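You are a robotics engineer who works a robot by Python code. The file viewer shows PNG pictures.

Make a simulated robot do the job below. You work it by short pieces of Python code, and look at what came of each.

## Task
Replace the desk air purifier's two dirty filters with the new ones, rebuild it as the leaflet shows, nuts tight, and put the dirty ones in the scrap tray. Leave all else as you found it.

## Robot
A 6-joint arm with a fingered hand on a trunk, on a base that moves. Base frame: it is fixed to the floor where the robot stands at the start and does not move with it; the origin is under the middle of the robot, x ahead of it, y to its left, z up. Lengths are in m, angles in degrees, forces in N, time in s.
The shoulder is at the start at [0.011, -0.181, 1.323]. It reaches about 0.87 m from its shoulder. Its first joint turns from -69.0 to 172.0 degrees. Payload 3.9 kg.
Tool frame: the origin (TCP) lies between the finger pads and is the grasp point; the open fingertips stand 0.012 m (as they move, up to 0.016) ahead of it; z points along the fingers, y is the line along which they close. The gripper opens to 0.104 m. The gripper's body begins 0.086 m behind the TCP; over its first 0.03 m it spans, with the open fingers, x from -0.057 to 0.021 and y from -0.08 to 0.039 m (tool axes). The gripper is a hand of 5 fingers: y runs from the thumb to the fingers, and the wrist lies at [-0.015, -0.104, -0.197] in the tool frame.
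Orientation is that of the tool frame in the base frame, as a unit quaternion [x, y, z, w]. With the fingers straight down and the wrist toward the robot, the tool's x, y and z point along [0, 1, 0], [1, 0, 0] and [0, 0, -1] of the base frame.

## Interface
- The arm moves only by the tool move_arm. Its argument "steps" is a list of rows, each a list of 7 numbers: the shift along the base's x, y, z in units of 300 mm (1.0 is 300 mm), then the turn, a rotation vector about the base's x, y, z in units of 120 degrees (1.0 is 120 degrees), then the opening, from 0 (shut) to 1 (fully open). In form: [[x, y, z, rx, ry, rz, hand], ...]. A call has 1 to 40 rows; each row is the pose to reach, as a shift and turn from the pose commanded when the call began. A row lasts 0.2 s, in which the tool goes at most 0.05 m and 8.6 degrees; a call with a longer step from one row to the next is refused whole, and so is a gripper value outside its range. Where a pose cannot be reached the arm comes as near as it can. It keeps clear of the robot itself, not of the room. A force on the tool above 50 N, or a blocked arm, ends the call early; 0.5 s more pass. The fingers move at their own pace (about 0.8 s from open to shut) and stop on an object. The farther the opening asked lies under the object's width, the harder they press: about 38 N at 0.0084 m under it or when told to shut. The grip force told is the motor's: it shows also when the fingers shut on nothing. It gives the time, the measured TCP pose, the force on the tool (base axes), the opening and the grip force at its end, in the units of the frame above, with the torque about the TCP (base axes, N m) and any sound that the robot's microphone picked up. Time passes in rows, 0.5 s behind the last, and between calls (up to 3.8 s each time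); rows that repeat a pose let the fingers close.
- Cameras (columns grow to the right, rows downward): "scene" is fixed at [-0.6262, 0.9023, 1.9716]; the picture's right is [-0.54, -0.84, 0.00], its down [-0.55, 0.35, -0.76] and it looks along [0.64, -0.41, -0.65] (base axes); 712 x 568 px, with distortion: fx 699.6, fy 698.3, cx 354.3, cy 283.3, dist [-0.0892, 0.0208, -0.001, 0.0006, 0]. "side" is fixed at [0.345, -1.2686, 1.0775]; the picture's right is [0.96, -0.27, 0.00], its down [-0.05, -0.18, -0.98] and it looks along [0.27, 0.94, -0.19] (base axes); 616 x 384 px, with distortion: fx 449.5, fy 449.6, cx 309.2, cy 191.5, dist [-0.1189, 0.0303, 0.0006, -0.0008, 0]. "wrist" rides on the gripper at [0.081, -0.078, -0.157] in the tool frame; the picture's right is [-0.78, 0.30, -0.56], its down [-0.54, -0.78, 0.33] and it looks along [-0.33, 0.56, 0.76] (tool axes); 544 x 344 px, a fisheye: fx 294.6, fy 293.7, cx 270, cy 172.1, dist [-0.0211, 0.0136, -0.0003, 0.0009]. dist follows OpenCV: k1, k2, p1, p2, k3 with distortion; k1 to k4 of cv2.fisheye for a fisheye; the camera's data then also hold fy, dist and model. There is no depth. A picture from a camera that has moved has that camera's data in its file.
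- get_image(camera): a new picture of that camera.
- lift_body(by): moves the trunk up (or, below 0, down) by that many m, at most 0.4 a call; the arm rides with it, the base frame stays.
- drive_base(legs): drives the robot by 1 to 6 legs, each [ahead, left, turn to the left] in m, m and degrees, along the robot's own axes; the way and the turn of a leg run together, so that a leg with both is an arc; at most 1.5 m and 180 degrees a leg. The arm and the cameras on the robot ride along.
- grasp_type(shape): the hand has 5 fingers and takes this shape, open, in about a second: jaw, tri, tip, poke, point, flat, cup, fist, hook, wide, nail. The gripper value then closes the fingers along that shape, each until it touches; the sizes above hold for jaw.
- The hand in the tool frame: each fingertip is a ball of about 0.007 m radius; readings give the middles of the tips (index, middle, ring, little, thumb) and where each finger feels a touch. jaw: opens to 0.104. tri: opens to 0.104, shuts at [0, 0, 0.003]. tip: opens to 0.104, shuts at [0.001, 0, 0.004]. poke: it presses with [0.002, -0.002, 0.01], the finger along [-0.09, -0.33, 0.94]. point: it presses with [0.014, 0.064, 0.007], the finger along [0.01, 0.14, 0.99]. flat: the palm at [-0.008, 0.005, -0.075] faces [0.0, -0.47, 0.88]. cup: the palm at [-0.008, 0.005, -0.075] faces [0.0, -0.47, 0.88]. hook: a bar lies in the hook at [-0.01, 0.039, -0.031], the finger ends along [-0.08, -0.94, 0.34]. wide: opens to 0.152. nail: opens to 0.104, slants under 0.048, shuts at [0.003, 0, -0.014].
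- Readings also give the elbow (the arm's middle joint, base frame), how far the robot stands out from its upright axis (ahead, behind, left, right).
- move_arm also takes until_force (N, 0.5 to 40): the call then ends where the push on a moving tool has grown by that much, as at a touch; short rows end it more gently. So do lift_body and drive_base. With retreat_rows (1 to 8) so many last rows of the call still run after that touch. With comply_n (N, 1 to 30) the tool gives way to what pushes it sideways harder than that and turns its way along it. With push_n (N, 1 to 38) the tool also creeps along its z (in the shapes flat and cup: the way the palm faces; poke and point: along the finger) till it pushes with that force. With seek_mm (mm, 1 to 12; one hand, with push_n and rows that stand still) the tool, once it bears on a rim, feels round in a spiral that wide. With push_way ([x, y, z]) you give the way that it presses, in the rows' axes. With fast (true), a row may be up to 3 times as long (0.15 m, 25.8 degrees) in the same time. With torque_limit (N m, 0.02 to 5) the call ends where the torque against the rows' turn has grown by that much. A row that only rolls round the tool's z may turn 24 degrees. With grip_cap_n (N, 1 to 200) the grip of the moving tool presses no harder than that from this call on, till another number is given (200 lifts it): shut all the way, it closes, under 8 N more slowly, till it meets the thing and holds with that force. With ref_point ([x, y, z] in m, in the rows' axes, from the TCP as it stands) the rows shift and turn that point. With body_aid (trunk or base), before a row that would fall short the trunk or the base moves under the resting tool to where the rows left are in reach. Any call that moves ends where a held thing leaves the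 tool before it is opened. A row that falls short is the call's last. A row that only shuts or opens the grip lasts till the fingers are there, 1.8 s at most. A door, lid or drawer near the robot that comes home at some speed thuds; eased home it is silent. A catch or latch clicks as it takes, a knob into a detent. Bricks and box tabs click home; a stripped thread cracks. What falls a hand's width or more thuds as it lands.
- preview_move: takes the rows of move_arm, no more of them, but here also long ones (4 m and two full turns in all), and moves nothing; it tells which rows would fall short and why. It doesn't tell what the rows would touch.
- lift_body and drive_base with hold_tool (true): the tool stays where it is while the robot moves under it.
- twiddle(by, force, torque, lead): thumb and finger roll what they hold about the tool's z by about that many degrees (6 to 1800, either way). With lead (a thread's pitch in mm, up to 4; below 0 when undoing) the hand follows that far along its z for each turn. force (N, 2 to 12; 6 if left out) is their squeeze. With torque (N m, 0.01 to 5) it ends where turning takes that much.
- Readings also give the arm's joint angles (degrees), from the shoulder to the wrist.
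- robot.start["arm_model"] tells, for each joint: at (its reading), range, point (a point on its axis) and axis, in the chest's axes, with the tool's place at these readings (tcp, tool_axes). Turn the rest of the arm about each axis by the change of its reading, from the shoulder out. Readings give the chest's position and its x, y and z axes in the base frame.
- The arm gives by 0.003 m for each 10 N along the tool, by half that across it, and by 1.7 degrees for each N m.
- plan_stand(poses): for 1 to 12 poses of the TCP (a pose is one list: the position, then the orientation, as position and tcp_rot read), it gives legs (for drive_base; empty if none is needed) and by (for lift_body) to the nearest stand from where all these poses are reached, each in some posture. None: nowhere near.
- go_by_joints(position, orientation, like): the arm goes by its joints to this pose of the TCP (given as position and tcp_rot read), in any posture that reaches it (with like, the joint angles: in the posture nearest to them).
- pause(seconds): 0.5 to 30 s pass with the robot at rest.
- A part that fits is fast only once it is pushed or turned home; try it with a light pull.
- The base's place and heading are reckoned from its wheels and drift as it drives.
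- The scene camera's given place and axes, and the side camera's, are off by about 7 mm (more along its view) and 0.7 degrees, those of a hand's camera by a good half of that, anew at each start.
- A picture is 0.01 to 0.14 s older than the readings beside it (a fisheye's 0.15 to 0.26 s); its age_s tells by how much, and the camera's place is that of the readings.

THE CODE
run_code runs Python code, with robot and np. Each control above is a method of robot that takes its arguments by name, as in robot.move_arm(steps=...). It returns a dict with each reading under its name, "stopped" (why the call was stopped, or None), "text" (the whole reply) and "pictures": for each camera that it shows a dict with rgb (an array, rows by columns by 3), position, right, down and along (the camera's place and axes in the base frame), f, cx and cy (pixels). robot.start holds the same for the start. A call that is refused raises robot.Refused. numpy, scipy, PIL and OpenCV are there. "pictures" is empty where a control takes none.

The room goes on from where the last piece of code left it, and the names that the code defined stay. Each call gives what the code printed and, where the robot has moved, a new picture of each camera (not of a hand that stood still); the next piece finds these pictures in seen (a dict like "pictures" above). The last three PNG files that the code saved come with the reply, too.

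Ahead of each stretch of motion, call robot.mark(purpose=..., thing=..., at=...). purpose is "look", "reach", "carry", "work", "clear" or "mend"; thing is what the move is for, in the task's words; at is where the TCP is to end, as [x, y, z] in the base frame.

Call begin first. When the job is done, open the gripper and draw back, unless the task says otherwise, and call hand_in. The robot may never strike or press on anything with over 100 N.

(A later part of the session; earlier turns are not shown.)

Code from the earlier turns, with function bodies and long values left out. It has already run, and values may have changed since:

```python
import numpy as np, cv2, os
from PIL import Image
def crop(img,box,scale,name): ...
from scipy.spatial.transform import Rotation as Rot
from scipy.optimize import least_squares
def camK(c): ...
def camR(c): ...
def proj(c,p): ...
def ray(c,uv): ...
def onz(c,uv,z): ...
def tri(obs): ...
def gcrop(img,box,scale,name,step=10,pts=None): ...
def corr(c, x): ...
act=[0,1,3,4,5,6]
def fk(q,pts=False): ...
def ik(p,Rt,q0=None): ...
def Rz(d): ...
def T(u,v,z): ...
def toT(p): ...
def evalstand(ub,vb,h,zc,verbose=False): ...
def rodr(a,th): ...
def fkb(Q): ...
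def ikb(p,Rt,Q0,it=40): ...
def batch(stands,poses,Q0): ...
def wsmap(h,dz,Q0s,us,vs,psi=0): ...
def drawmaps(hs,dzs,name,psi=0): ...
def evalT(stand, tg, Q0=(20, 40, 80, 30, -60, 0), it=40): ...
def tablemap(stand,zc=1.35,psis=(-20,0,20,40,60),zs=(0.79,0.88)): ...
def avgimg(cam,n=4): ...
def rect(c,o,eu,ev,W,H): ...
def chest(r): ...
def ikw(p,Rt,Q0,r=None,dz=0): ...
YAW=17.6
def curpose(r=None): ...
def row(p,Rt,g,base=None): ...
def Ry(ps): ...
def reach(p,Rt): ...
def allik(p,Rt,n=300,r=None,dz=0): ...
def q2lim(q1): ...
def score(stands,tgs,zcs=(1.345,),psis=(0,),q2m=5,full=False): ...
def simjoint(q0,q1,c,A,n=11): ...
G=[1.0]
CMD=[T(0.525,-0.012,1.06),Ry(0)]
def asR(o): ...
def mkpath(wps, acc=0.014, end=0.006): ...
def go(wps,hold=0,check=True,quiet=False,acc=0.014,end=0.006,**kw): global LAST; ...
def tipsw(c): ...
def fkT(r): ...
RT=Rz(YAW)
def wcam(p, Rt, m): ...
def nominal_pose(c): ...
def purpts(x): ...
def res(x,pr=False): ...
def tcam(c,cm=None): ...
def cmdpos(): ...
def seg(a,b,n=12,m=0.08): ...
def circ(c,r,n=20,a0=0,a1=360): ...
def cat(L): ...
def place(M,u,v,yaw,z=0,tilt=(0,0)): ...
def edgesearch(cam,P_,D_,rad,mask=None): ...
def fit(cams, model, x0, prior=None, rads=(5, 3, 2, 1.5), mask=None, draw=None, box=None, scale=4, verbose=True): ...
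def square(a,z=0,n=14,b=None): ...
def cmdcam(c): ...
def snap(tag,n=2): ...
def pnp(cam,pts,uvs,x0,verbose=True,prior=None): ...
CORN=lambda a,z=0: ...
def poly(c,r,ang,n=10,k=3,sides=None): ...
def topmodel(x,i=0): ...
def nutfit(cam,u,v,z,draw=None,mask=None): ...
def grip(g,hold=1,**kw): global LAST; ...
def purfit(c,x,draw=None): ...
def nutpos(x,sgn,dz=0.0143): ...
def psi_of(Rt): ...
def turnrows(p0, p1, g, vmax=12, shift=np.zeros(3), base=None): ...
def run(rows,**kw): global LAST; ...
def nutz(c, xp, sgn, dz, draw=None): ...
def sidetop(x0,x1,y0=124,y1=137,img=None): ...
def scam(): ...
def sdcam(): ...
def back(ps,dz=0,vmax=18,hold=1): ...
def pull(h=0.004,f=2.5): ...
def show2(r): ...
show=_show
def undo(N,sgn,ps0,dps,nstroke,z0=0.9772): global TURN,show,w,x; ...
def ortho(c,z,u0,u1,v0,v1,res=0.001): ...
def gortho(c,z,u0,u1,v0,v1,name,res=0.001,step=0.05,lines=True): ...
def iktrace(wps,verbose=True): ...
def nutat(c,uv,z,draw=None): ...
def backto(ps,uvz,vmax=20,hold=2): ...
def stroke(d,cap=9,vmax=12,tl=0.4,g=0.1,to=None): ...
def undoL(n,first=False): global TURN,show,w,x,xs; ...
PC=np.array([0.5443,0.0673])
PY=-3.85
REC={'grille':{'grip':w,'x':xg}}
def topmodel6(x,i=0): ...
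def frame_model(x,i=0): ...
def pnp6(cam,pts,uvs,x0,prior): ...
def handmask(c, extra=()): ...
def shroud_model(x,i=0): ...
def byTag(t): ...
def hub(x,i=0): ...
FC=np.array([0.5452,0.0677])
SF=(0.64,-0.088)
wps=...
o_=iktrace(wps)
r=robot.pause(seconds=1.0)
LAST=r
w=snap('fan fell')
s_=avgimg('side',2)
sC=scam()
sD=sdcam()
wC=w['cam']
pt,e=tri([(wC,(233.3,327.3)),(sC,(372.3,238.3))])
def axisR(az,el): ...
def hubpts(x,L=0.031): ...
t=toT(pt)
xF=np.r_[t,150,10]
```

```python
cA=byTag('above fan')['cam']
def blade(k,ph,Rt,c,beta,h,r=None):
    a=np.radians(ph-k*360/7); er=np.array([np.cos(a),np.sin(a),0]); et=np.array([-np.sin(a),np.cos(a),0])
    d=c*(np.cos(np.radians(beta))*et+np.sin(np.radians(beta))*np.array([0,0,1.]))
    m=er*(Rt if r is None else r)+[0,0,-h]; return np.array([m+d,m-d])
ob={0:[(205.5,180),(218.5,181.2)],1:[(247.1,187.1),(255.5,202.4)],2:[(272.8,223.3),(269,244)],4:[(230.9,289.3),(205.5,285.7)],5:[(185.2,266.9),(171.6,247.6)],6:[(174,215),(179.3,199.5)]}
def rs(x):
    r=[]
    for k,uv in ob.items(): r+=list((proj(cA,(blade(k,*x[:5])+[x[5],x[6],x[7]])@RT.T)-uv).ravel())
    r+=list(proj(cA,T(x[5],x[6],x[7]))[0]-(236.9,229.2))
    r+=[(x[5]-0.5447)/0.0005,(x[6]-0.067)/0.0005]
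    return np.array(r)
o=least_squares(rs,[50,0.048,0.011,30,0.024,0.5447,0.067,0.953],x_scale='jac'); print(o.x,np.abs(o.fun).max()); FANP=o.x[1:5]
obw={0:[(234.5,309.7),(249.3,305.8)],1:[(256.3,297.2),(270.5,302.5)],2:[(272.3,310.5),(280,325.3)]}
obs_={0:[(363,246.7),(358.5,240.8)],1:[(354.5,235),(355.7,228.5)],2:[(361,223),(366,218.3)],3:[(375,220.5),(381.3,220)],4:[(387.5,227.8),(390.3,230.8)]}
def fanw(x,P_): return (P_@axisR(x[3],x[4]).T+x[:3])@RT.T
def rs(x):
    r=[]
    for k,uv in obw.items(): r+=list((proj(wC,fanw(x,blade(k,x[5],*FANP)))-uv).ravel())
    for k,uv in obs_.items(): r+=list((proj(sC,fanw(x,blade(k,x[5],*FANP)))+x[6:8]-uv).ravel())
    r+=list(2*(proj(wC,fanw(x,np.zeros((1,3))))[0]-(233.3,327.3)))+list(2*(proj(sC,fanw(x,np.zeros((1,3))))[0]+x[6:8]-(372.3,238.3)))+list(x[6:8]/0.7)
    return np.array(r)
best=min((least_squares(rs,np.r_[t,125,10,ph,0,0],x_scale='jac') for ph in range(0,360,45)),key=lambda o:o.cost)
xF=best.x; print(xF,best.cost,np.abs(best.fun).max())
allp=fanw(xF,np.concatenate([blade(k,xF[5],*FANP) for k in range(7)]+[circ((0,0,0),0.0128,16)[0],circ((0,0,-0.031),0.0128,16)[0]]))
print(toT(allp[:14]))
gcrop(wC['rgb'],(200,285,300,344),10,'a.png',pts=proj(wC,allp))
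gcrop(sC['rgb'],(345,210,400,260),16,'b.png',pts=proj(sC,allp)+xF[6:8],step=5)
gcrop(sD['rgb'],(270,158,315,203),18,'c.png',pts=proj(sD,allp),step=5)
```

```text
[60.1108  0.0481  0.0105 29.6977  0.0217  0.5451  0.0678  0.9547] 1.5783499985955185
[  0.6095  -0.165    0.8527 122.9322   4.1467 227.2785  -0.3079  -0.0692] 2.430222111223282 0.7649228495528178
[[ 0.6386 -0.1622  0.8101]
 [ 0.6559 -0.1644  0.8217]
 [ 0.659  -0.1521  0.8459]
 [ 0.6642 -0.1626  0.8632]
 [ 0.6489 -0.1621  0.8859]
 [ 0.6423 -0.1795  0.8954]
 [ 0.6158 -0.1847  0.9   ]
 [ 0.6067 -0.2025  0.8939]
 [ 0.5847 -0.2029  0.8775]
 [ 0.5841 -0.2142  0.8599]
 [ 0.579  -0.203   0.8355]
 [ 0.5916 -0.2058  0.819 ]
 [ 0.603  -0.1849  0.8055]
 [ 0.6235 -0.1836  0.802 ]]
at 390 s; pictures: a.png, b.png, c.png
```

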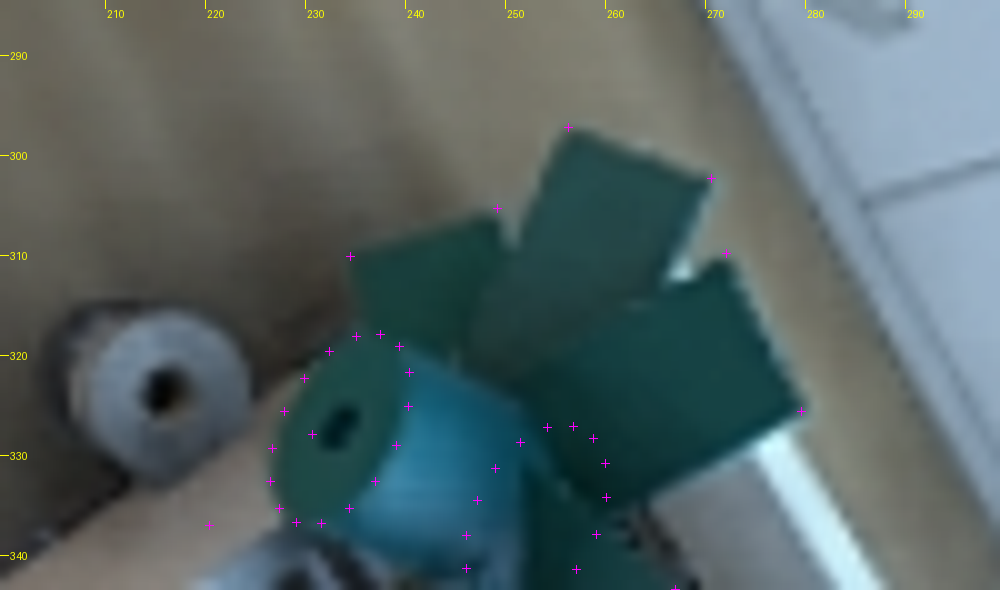

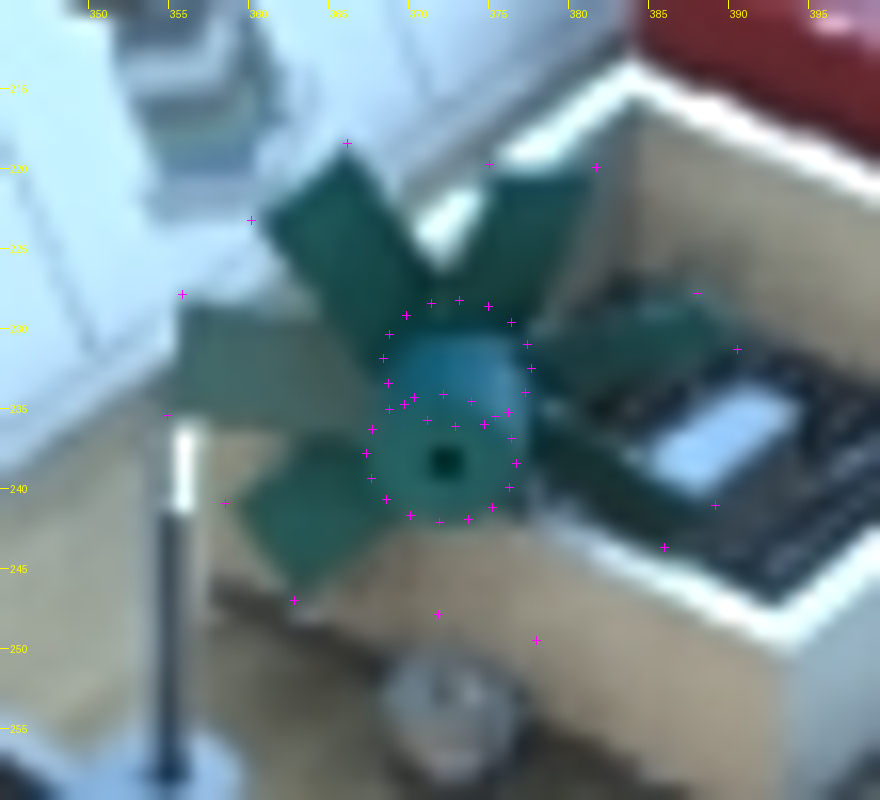

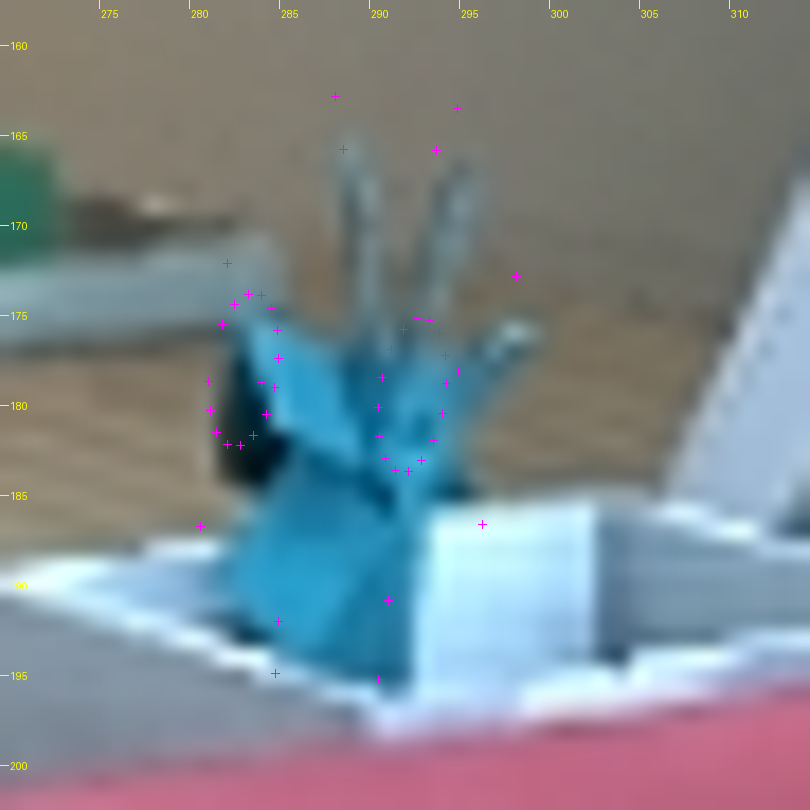

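```python
def Rtilt(ps,th,pitch=0):
    # th>0: hand leans toward its +x (camera) side
    return Ry(ps)@Rot.from_euler('y',-th,degrees=True).as_matrix()@Rot.from_euler('x',pitch,degrees=True).as_matrix()
print(Rz(-YAW)@Rtilt(33,50))
SPH=np.array([(0.081,-0.078,-0.157,0.03),(0.045,-0.085,-0.16,0.025),(-0.015,-0.104,-0.197,0.055),(-0.015,-0.06,-0.14,0.045),(-0.017,-0.01,-0.095,0.043),(-0.04,0.02,-0.05,0.022),(0,0.03,-0.055,0.015),(0,-0.04,-0.06,0.018)])
OBST={'top':0.92}
def boxd(P_,c,h,yaw=0):
    q=np.abs((P_-c)@Rz(yaw))-h; return np.linalg.norm(np.maximum(q,0),axis=1)+np.minimum(q.max(1),0)
def clear(p,Rt,PP=None):
    C=toT(p+SPH[:,:3]@Rt.T); rad=SPH[:,3]
    if PP is not None:
        F=toT(np.array([PP[2]*(1-a)+PP[4]*a for a in np.linspace(0,0.9,7)])); C=np.r_[C,F]; rad=np.r_[rad,np.full(7,0.055)]
    d={}
    for n,s in (('rodL',1),('rodR',-1)): d[n]=(boxd(C,np.r_[nutpos([*PC,PY,0],s)[:2],0.89],[0.003,0.003,0.089])-rad).min()
    d['pur']=(boxd(C,[*PC,(0.78+OBST['top'])/2],[0.062,0.062,(OBST['top']-0.78)/2],PY)-rad).min()
    d['table']=(boxd(C,[0.66,-0.04,0.5],[0.27,0.56,0.284])-rad).min()
    d['R3']=(boxd(C,[0.613,-0.24,0.807],[0.062,0.062,0.025])-rad).min()
    d['tray']=(boxd(C,[0.56,-0.436,0.807],[0.14,0.1,0.025])-rad).min()
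    d['leaf']=np.where(C[:,1]-rad<-0.10,-((C[:,0]-0.727)*0.872-(C[:,2]-0.785)*0.49)-rad,1).min()
    return d
def trace(wps,verbose=False):
    rows,_,_,_=mkpath(wps); q=np.array(LAST['joint angles'])[act]; out=[]; D={}
    for rw in rows:
        p=CMD[0]+np.array(rw[:3])*0.3; Rt=Rot.from_rotvec(np.array(rw[3:6])*120,degrees=True).as_matrix()@CMD[1]
        Q,e,s,PP=ikw(p,Rt,q); dq=np.abs(Q[0]-q).max(); q=Q[0]; out.append((e[0],s[0],dq,q[1]))
        d=clear(p,Rt,PP[0])
        for k in d: D[k]=min(D.get(k,9),d[k])
        if verbose: print(toT(p).round(3),np.round(q),round(s[0],3),min(d,key=d.get),round(min(d.values()),3))
    out=np.array(out); print('ik: rows',len(rows),'err %.4f s %.3f dq %.0f q2 %.0f..%.0f'%(out[:,0].max(),out[:,1].min(),out[1:,2].max(),out[:,3].min(),out[:,3].max()),{k:round(float(v),3) for k,v in D.items()}); return out
aF=axisR(xF[3],xF[4])[:,2]; pinch=xF[:3]-0.007*aF; print(pinch)
for th in (40,50,60):
    Rt=Rtilt(33,th); p=T(*pinch)-0.003*Rt[:,2]
    Q,e,s,PP=ikw(p,Rt,np.array(LAST['joint angles'])[act]); print(th,np.round(Q),e.round(4),s.round(3),{k:round(float(v),3) for k,v in clear(p,Rt,PP[0]).items()})
for ps in (-50,-35,-20,0,20):
    Rt=Rtilt(ps,-36); p=T(0.64,-0.088,0.808)
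    Q,e,s,PP=ikw(p,Rt,[20,30,70,20,-50,10]); print(ps,np.round(Q),e.round(4),s.round(3),{k:round(float(v),3) for k,v in clear(p,Rt,PP[0]).items()})
```

```text
[[-0.3501  0.8387  0.4172]
 [ 0.5391  0.5446 -0.6425]
 [-0.766   0.     -0.6428]]
[ 0.6133 -0.1708  0.8522]
40 [[  9.  23.  76. -15. -46.  -3.]] [0.] [0.089] {'rodL': 0.199, 'rodR': 0.073, 'pur': 0.057, 'table': 0.098, 'R3': 0.053, 'tray': 0.172, 'leaf': 0.13}
50 [[  9.  19.  71. -33. -41.   3.]] [0.] [0.073] {'rodL': 0.194, 'rodR': 0.07, 'pur': 0.051, 'table': 0.079, 'R3': 0.048, 'tray': 0.176, 'leaf': 0.134}
60 [[  9.  18.  65. -53. -39.  14.]] [0.] [0.062] {'rodL': 0.192, 'rodR': 0.059, 'pur': 0.048, 'table': 0.048, 'R3': 0.042, 'tray': 0.178, 'leaf': 0.133}
-50 [[ 17.  16.  56. -28. -39. 111.]] [0.] [0.068] {'rodL': 0.153, 'rodR': 0.016, 'pur': 0.049, 'table': 0.019, 'R3': 0.013, 'tray': 0.171, 'leaf': 0.099}
-35 [[ 15.  20.  59.  -8. -31.  87.]] [0.] [0.065] {'rodL': 0.172, 'rodR': 0.03, 'pur': 0.063, 'table': 0.019, 'R3': 0.006, 'tray': 0.158, 'leaf': 0.089}
-20 [[ 16.  25.  60.  22. -29.  54.]] [0.] [0.058] {'rodL': 0.193, 'rodR': 0.05, 'pur': 0.08, 'table': 0.019, 'R3': 0.003, 'tray': 0.148, 'leaf': 0.075}
0 [[ 24.  31.  50.  63. -37.   5.]] [0.] [0.042] {'rodL': 0.222, 'rodR': 0.078, 'pur': 0.104, 'table': 0.019, 'R3': 0.004, 'tray': 0.119, 'leaf': 0.056}
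20 [[ 36.  33.  33.  78. -53. -27.]] [0.0267] [0.006] {'rodL': 0.248, 'rodR': 0.106, 'pur': 0.119, 'table': 0.019, 'R3': 0.005, 'tray': 0.102, 'leaf': 0.039}
at 390 s; pictures: none, as the robot has not moved
```

```python
robot.mark(purpose="mend",thing="fan",at=list(T(*pinch)))
r=robot.grasp_type(shape='tip'); LAST=r; G[0]=1.0
Rg=Rtilt(33,55); zt_=toT(Rg[:,2])
pre=pinch-0.035*zt_
wps=[((0.60,-0.12,0.95),Rtilt(33,35),0.6,0.04,0.04),(tuple(pre),Rg,0.48,0.03)]
o_=trace(wps); assert o_[:,1].min()>0.03
r=go(wps,hold=2,end=0.004)
w=snap('fan pre'); print(r['fingertips'])
def fanall(x): return fanw(x,np.concatenate([blade(k,x[5],*FANP) for k in range(7)]+[circ((0,0,0),0.0128,16)[0]]))
gcrop(w['rgb'],(170,130,350,320),6,'a.png',pts=proj(w['cam'],fanall(xF)))
```

```text
ik: rows 11 err 0.0000 s 0.075 dq 9 q2 16..32 {'rodL': 0.168, 'rodR': 0.043, 'pur': 0.034, 'table': 0.082, 'R3': 0.073, 'tray': 0.204, 'leaf': 0.155}
TCP(table) [ 0.5968 -0.1482  0.8702] rot [-53.11 -15.86  30.09] {'t': 394.4, 'stopped': None, 'contact_force': [-1.1, -0.8, -0.5], 'wrist_torque': [-0.01, 0.03, 0.01], 'gripper_width': 0.0489, 'gripper_force': 0.1, 'joint angles': [7.3, 15.6, 0.0, 75.9, -42.3, -45.3, 4.1]}
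    ['mean force: [-0.31, 0.21, -0.01]', "joints allow a turn about the tool's z of: [90.0, -120.0]"]
    cmd [ 0.5976 -0.1468  0.8722] rows 13
[[-0.0006, 0.0312, 0.0035], [-0.0088, -0.0037, -0.0469], [-0.0256, -0.0064, -0.0562], [-0.0361, -0.0077, -0.0609], [0.0005, -0.0327, 0.0028]]
at 394 s; pictures: scene, wrist, side, a.png
```

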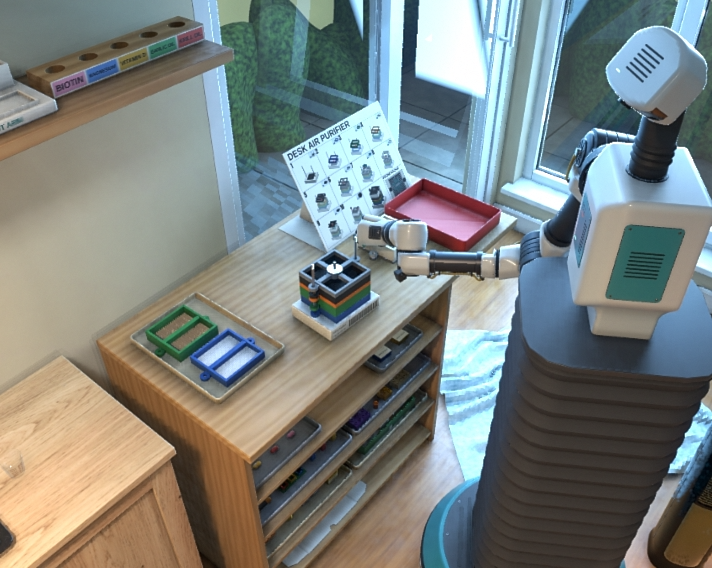

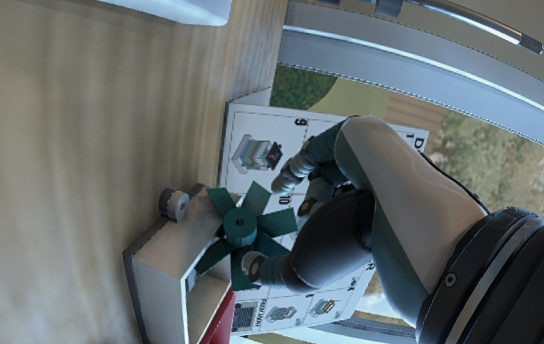

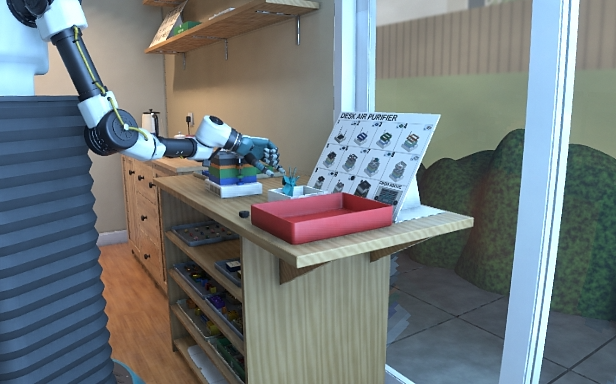

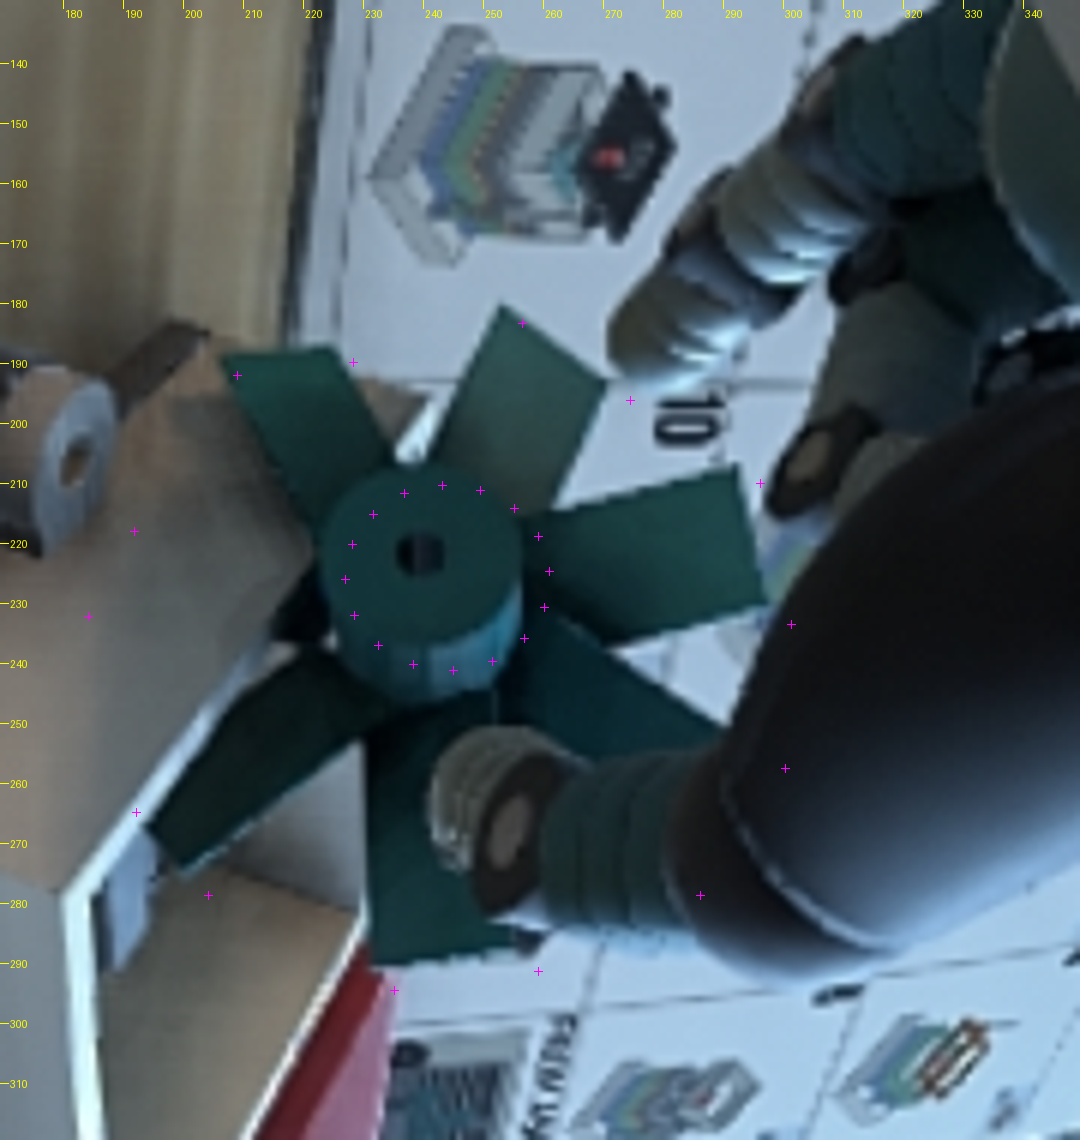

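```python
import inspect
w=snap('fan pre2')
Image.fromarray(w['rgb']).resize((1088,688),Image.BICUBIC).save('w.png')
s=scam(); Image.fromarray(s['rgb']).save('s.png')
sd=sdcam(); Image.fromarray(sd['rgb']).resize((1232,768),Image.BICUBIC).save('sd.png')
print(LAST['text'])
```

```text
t: 394.4
position: [0.6137, 0.0392, 0.8702]
tcp_rot: [0.302, 0.835, -0.154, 0.433]
contact_force: [-1.1, -0.8, -0.5]
mean force: [-0.31, 0.21, -0.01]
wrist_torque: [-0.01, 0.03, 0.01]
gripper_width: 0.0489
gripper_force: 0.1
shape: tip
fingertips: [[-0.0006, 0.0312, 0.0035], [-0.0088, -0.0037, -0.0469], [-0.0256, -0.0064, -0.0562], [-0.0361, -0.0077, -0.0609], [0.0005, -0.0327, 0.0028]]
joint angles: [7.3, 15.6, 0.0, 75.9, -42.3, -45.3, 4.1]
elbow: [0.1861, -0.1323, 1.0085]
joints allow a turn about the tool's z of: [90.0, -120.0]
trunk travel left (down, up): [-0.425, 0.032]
robot x, y, heading: [-0.0704, -0.0142, 49.7]
stands out: [0.541, 0.307, 0.284, 0.501]
chest position: [-0.0878, -0.0386, 1.3213]
chest axes: [[0.6509, 0.7591, -0.0039], [-0.7591, 0.6509, 0.0028], [0.0047, 0.0012, 1.0]]
at 394 s; pictures: w.png, s.png, sd.png
```

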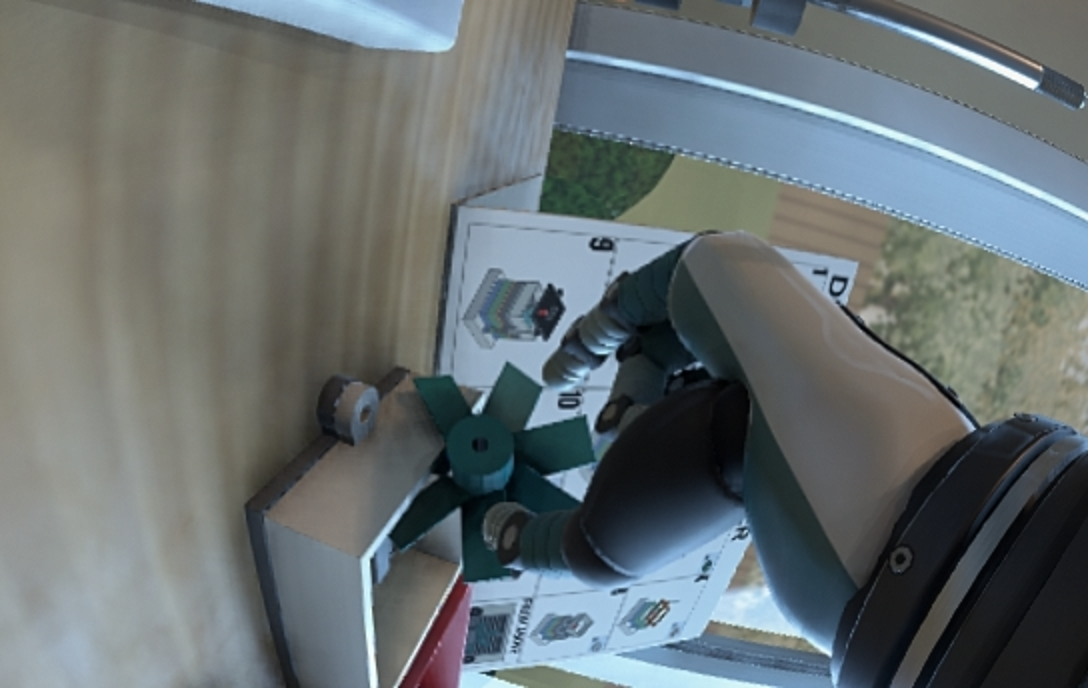

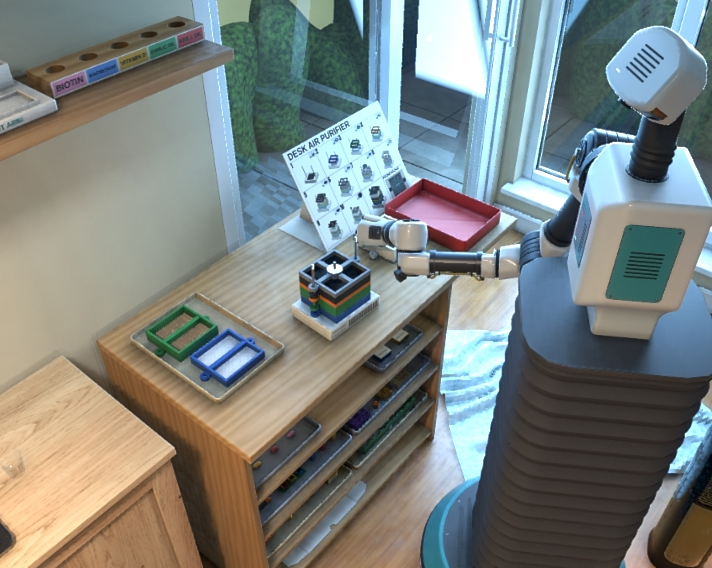

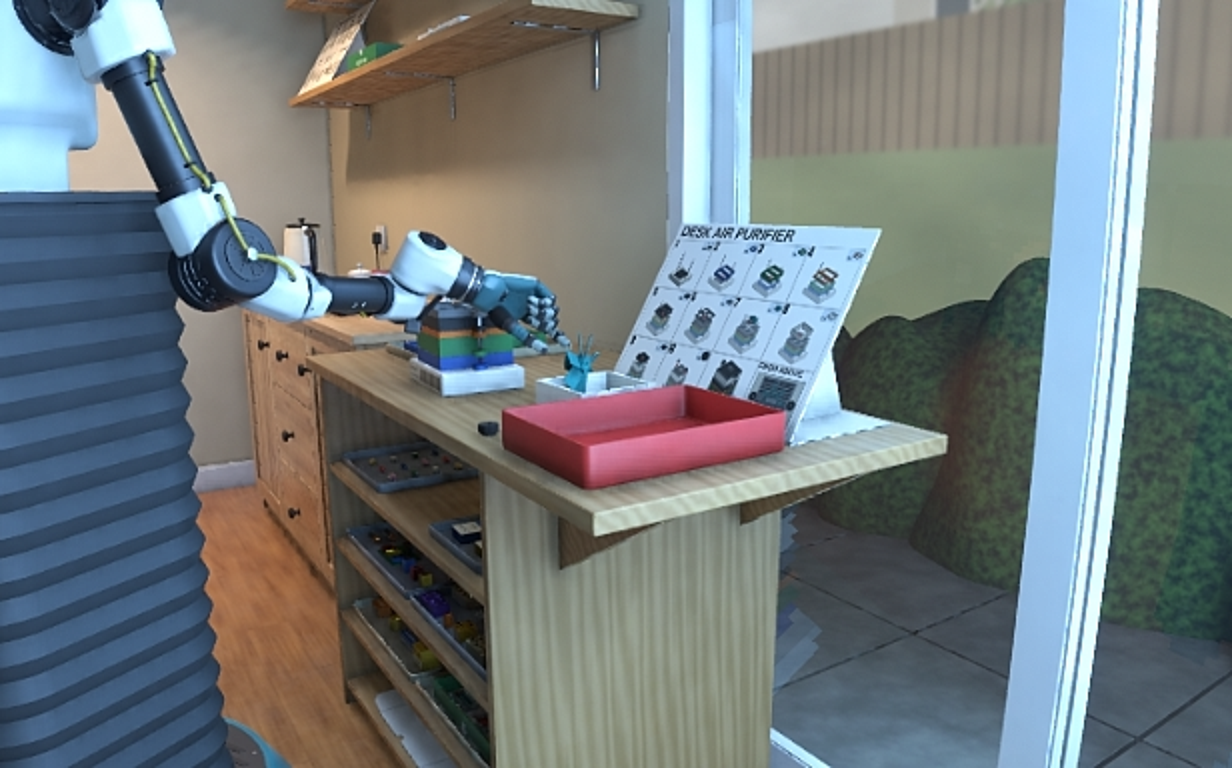

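```python
c=w['cam']
pts=proj(c,fanall(xF))
gcrop(w['rgb'],(180,165,320,305),7,'a.png',10,pts)
gcrop(sd['rgb'],(255,150,325,210),14,'b.png',10,proj(sd,fanall(xF)))
print(toT(c['position']), toT(CMD[0]))
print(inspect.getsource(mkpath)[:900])
```

```text
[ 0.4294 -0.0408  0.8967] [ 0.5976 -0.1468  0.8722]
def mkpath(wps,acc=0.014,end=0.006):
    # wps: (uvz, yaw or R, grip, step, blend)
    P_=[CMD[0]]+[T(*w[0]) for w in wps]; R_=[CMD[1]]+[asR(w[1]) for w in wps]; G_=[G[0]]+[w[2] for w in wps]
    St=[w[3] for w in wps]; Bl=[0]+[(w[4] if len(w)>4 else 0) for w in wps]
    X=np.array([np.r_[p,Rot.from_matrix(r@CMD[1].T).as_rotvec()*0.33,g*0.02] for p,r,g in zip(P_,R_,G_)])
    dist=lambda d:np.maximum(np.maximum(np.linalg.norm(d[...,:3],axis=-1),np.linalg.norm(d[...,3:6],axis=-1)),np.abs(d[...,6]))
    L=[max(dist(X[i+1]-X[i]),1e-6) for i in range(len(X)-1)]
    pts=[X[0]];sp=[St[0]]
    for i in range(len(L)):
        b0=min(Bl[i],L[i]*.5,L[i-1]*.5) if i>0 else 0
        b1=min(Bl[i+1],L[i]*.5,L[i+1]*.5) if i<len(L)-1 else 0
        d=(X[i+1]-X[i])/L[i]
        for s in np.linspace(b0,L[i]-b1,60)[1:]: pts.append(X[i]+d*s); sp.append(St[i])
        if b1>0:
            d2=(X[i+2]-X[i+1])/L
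at 394 s; pictures: a.png, b.png
```

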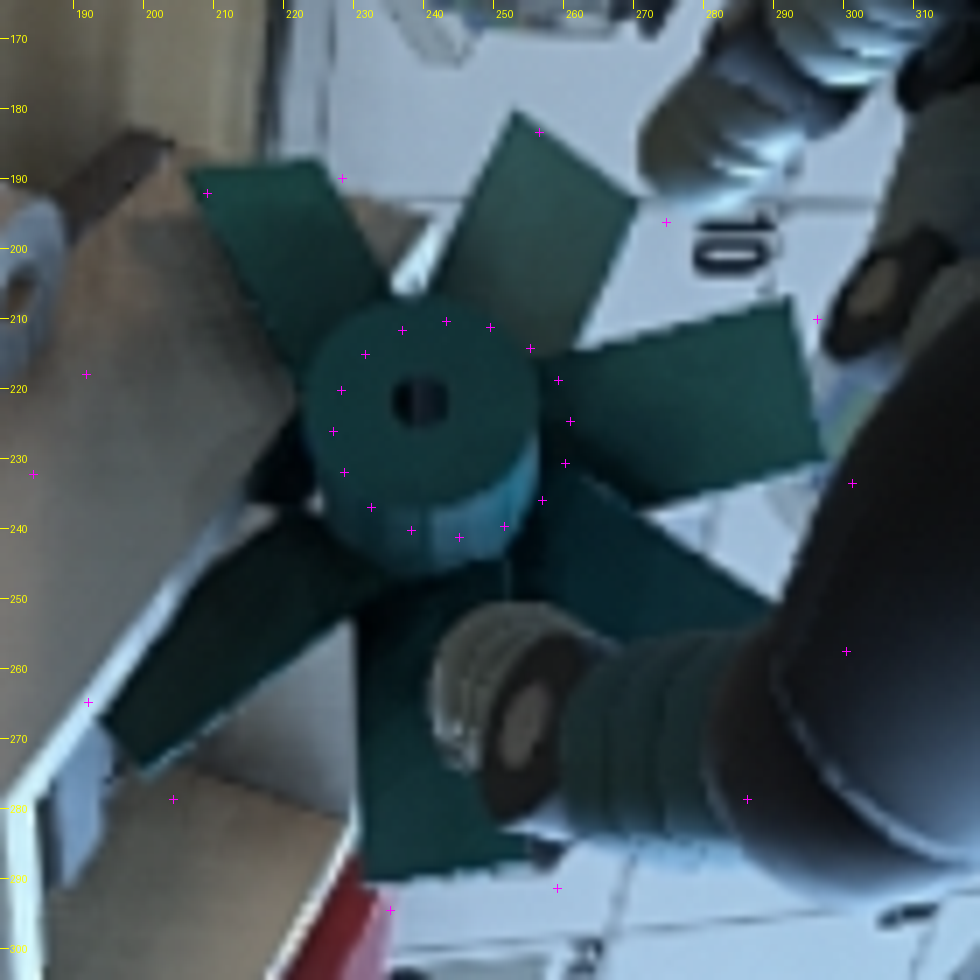

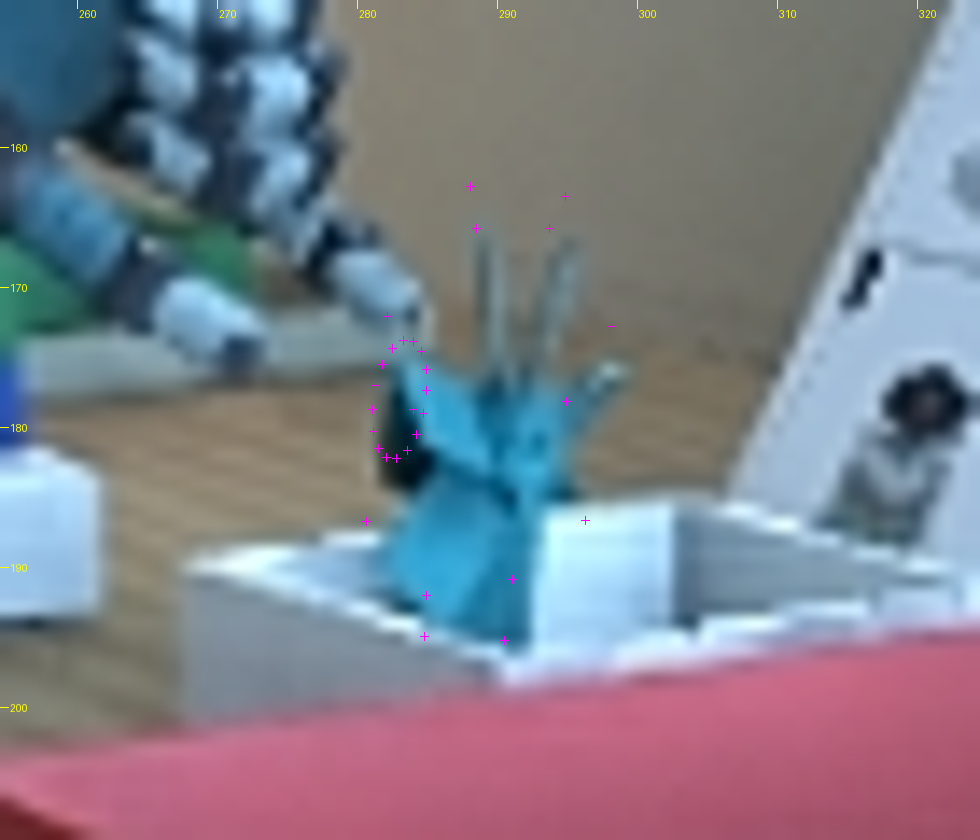

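```python
obs=np.array([(206.2,188.6),(224.8,187.2),(253.0,180.0),(270.6,193.0),(292.2,206.6),(297.3,230.0),(231.3,290.6),(199.8,275.4)])
Pm=np.concatenate([blade(k,xF[5],*FANP) for k in range(7)])
pp=proj(c,fanw(xF,Pm))
idx=[int(np.argmin(np.linalg.norm(pp+[-4,-3.6]-o,axis=1))) for o in obs]; print(idx)
def rs(x):
    Pm=np.concatenate([blade(k,x[5],*FANP) for k in range(7)])
    r=(proj(c,fanw(x,Pm[idx]))-obs).ravel()
    r2=(proj(c,fanw(x,np.zeros((1,3))))-[239.5,221.8]).ravel()*2
    return np.r_[r,r2,(x[:6]-xF[:6])/np.array([.01,.01,.01,10,10,10])*0.5]
o=least_squares(rs,xF[:6],x_scale='jac'); xF2=o.x; print(xF2.round(4),np.round(o.fun,1))
J=o.jac; print('sd',np.sqrt(np.diag(np.linalg.inv(J.T@J)))*0.4)
tips=CMD[0]+np.array(LAST['fingertips'])@CMD[1].T
gcrop(w['rgb'],(180,165,320,305),7,'a.png',10,np.r_[proj(c,fanall(xF2)),proj(c,tips)])
# fan in tool frame
ht=(T(*xF2[:3])-CMD[0])@CMD[1]; ax=(RT@axisR(xF2[3],xF2[4])[:,2])@CMD[1]
print('hub top in tool',ht,'axis in tool',ax)
print('side pred',proj(sd,T(*xF2[:3])),proj(sd,tips[[0,4]]))
```

```text
[0, 1, 2, 3, 4, 5, 9, 10]
[  0.6105  -0.1637   0.8484 123.3794   3.8398 227.2358] [-0.6  0.4  0.1 -0.4 -0.2  0.1  0.4  0.  -0.   0.   0.1  0.1 -0.2  0.2  0.4 -0.5  0.   0.   0.1  0.1 -0.2  0.  -0.  -0. ]
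sd [0.0006 0.0004 0.0002 0.3467 0.356  0.1658]
hub top in tool [0.0073 0.0016 0.031 ] axis in tool [ 0.5174 -0.0066 -0.8557]
side pred [[283.1844 179.3636]] [[282.192  170.2795]
 [271.9262 173.4244]]
at 394 s; pictures: a.png
```

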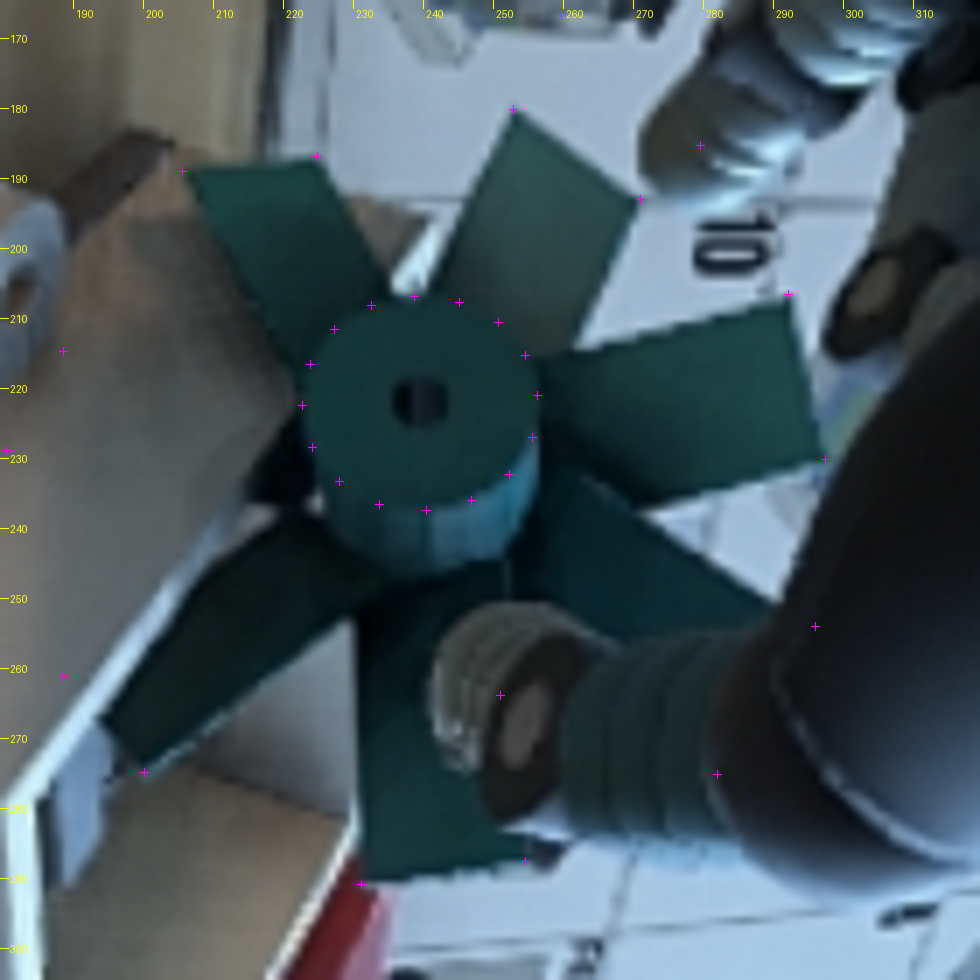

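```python
Rg=CMD[1].copy()
d=ht-0.0078*ax-np.array([0,-0.0006,0.0035])
tgt=toT(CMD[0]+Rg@d); mid=toT(CMD[0]+Rg@(d-[0,0,0.02]))
print(d,tgt)
wps=[(tuple(mid),Rg,0.44,0.012,0.008),(tuple(tgt),Rg,0.42,0.008)]
trace(wps)
robot.mark(purpose='mend',thing='fan',at=list(T(*tgt)))
r=go(wps,hold=1,end=0.004,until_force=3)
w=snap('fan at'); 
gcrop(w['rgb'],(190,130,350,290),6,'a.png',10,proj(w['cam'],fanall(xF2)))
print(r['fingertips'])
```

```text
[0.0033 0.0023 0.0342] [ 0.6138 -0.1674  0.8499]
ik: rows 4 err 0.0000 s 0.065 dq 2 q2 17..18 {'rodL': 0.182, 'rodR': 0.05, 'pur': 0.038, 'table': 0.06, 'R3': 0.042, 'tray': 0.177, 'leaf': 0.13}
TCP(table) [ 0.614  -0.1689  0.8508] rot [-53.11 -15.86  30.09] {'t': 396.3, 'stopped': None, 'contact_force': [0.7, 0.1, 0.1], 'wrist_torque': [-0.01, 0.0, 0.0], 'gripper_width': 0.0431, 'gripper_force': 0.0, 'joint angles': [9.0, 18.0, 0.0, 68.0, -43.7, -39.9, 9.1]}
    ["joints allow a turn about the tool's z of: [80.0, -110.0]"]
    cmd [ 0.6138 -0.1674  0.8499] rows 5
[[-0.0002, 0.0291, 0.004], [-0.0095, -0.0042, -0.0481], [-0.0256, -0.0064, -0.0562], [-0.0369, -0.0081, -0.0624], [-0.0002, -0.0297, 0.0027]]
at 396 s; pictures: scene, wrist, side, a.png
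```

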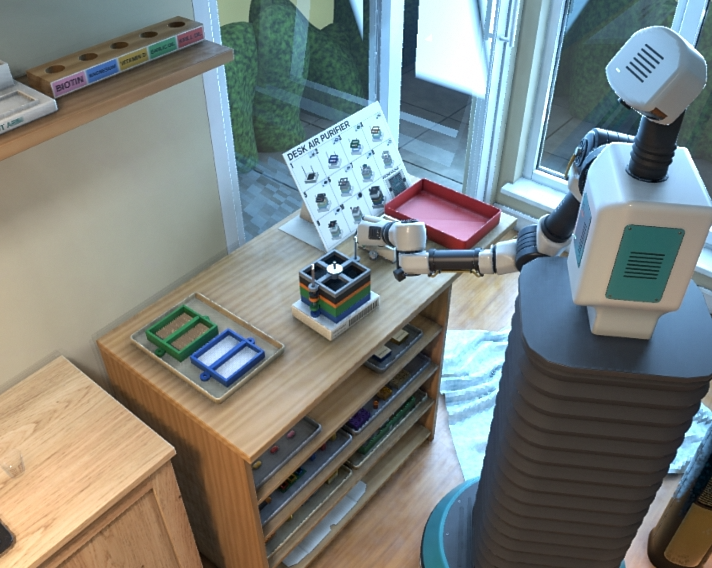

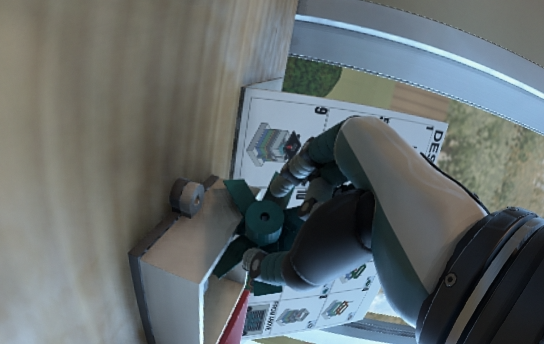

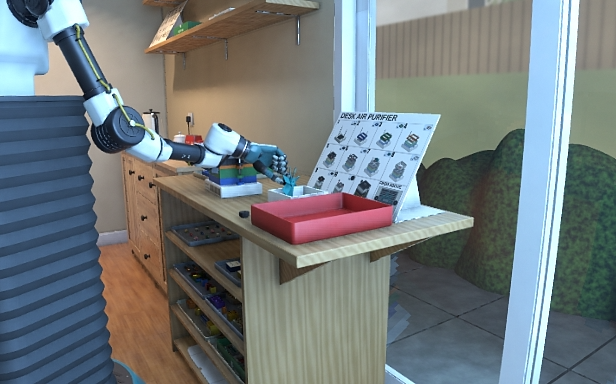

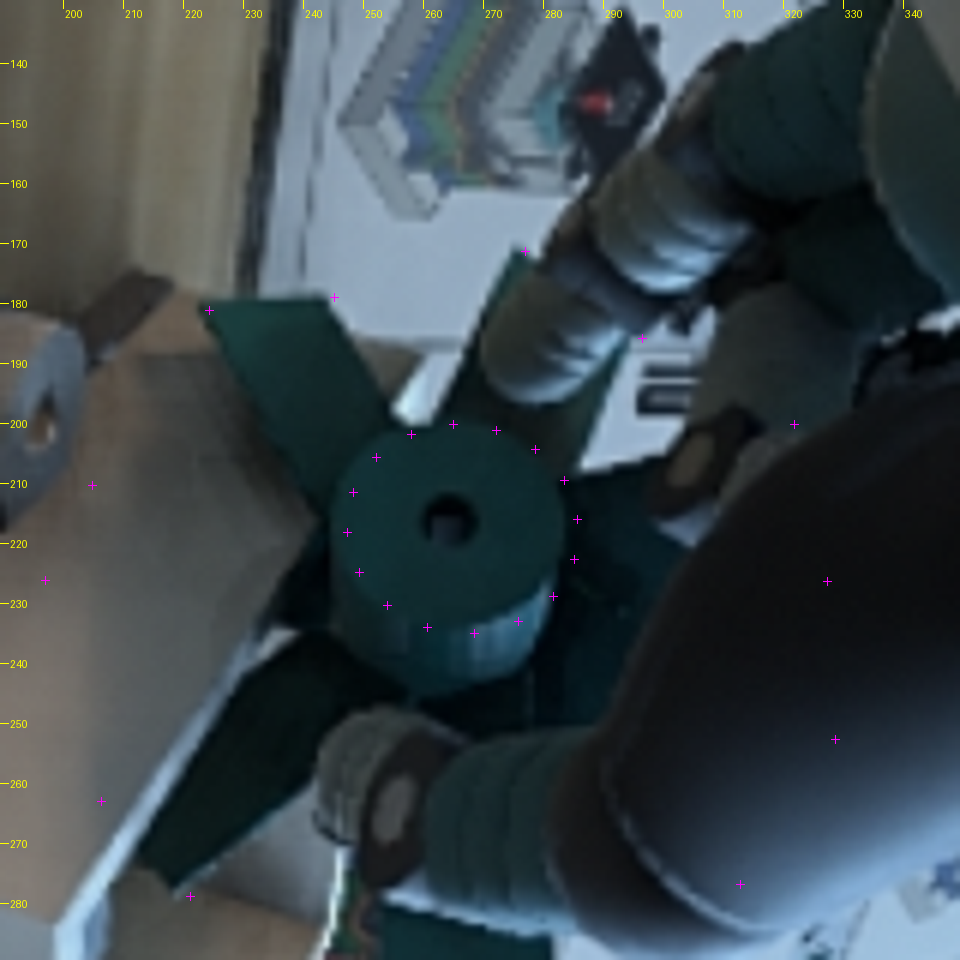

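```python
c=w['cam']
def fanfit(c,x0,hubuv,obs,shift=(0,0),prior=(.01,.01,.01,10,10,10),verbose=True):
    obs=np.array(obs,float)
    Pm=np.concatenate([blade(k,x0[5],*FANP) for k in range(7)]); pp=proj(c,fanw(x0,Pm))
    idx=[int(np.argmin(np.linalg.norm(pp+shift-o,axis=1))) for o in obs]
    def rs(x):
        Pm=np.concatenate([blade(k,x[5],*FANP) for k in range(7)])
        r=(proj(c,fanw(x,Pm[idx]))-obs).ravel()
        r2=(proj(c,fanw(x,np.zeros((1,3))))-hubuv).ravel()*2
        return np.r_[r,r2,(x[:6]-x0[:6])/np.array(prior)*0.5]
    o=least_squares(rs,x0[:6],x_scale='jac')
    if verbose: print(idx,o.x.round(4),np.round(o.fun,1))
    return o.x
xF3=fanfit(c,xF2,(264.5,216.0),[(222.0,179.4),(243.0,178.8),(275.5,170.3),(218.6,278.0)],(-2,-1),(.002,.002,.002,1,1,1))
ht=(T(*xF3[:3])-CMD[0])@CMD[1]; ax=(RT@axisR(xF3[3],xF3[4])[:,2])@CMD[1]
pc=np.array([-0.0002,-0.0003,0.0035]); dep=-(pc-ht)@ax; off=(pc-ht)+dep*ax
print(ht,ax,'depth',dep,'off',off)
```

```text
[0, 1, 2, 10] [  0.6094  -0.1626   0.847  123.0063   4.1243 227.2033] [ 0.3  0.6  0.1 -0.6 -0.3  0.1 -0.1 -0.   0.   0.  -0.3  0.3 -0.4 -0.2  0.1 -0. ]
[ 0.0061 -0.001  -0.0036] [ 0.5132 -0.0001 -0.8583] depth 0.009349554478129973 off [-0.0015  0.0007 -0.0009]
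at 396 s; pictures: none, as the robot has not moved
```

```python
tgt=toT(CMD[0]+Rg@np.array([0.0019,-0.0006,0.0]))
sh=list((T(*tgt)-CMD[0])/0.3)
r=run([sh+[0,0,0,0.36],sh+[0,0,0,0.1],sh+[0,0,0,0.1]],grip_cap_n=10)
print(r['text'])
w=snap('fan grip'); 
gcrop(w['rgb'],(190,130,350,290),6,'a.png',10,proj(w['cam'],fanall(xF3)))
```

```text
TCP(table) [ 0.6128 -0.1691  0.8493] rot [-53.11 -15.86  30.09] {'t': 398.0, 'stopped': None, 'contact_force': [0.4, 0.4, 0.2], 'wrist_torque': [0.0, 0.01, -0.03], 'gripper_width': 0.021, 'gripper_force': 10.3, 'joint angles': [8.8, 17.9, 0.0, 67.9, -44.1, -39.8, 9.4]}
    ['mean force: [0.01, -0.01, 0.16]', 'touch: [[0.0004, 0.011, 0.0041], -, -, -, [-0.0009, -0.0118, 0.0014]]', "joints allow a turn about the tool's z of: [80.0, -110.0]"]
    cmd [ 0.6127 -0.1669  0.8484] 30.4
t: 398.0
position: [0.6353, 0.0241, 0.8493]
tcp_rot: [0.302, 0.835, -0.154, 0.433]
contact_force: [0.4, 0.4, 0.2]
mean force: [0.01, -0.01, 0.16]
wrist_torque: [0.0, 0.01, -0.03]
gripper_width: 0.021
gripper_force: 10.3
shape: tip
fingertips: [[0.001, 0.016, 0.0038], [-0.009, -0.0038, -0.0548], [-0.0256, -0.0068, -0.0631], [-0.0355, -0.0065, -0.068], [0.0, -0.0177, 0.0032]]
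touch: [[0.0004, 0.011, 0.0041], -, -, -, [-0.0009, -0.0118, 0.0014]]
joint angles: [8.8, 17.9, 0.0, 67.9, -44.1, -39.8, 9.4]
elbow: [0.1982, -0.1343, 1.015]
joints allow a turn about the tool's z of: [80.0, -110.0]
trunk travel left (down, up): [-0.425, 0.032]
robot x, y, heading: [-0.0704, -0.0142, 49.7]
stands out: [0.533, 0.307, 0.284, 0.526]
chest position: [-0.0876, -0.0387, 1.3213]
chest axes: [[0.6509, 0.7591, -0.004], [-0.7591, 0.6509, 0.003], [0.0048, 0.0011, 1.0]]
at 398 s; pictures: scene, wrist, side, a.png
```

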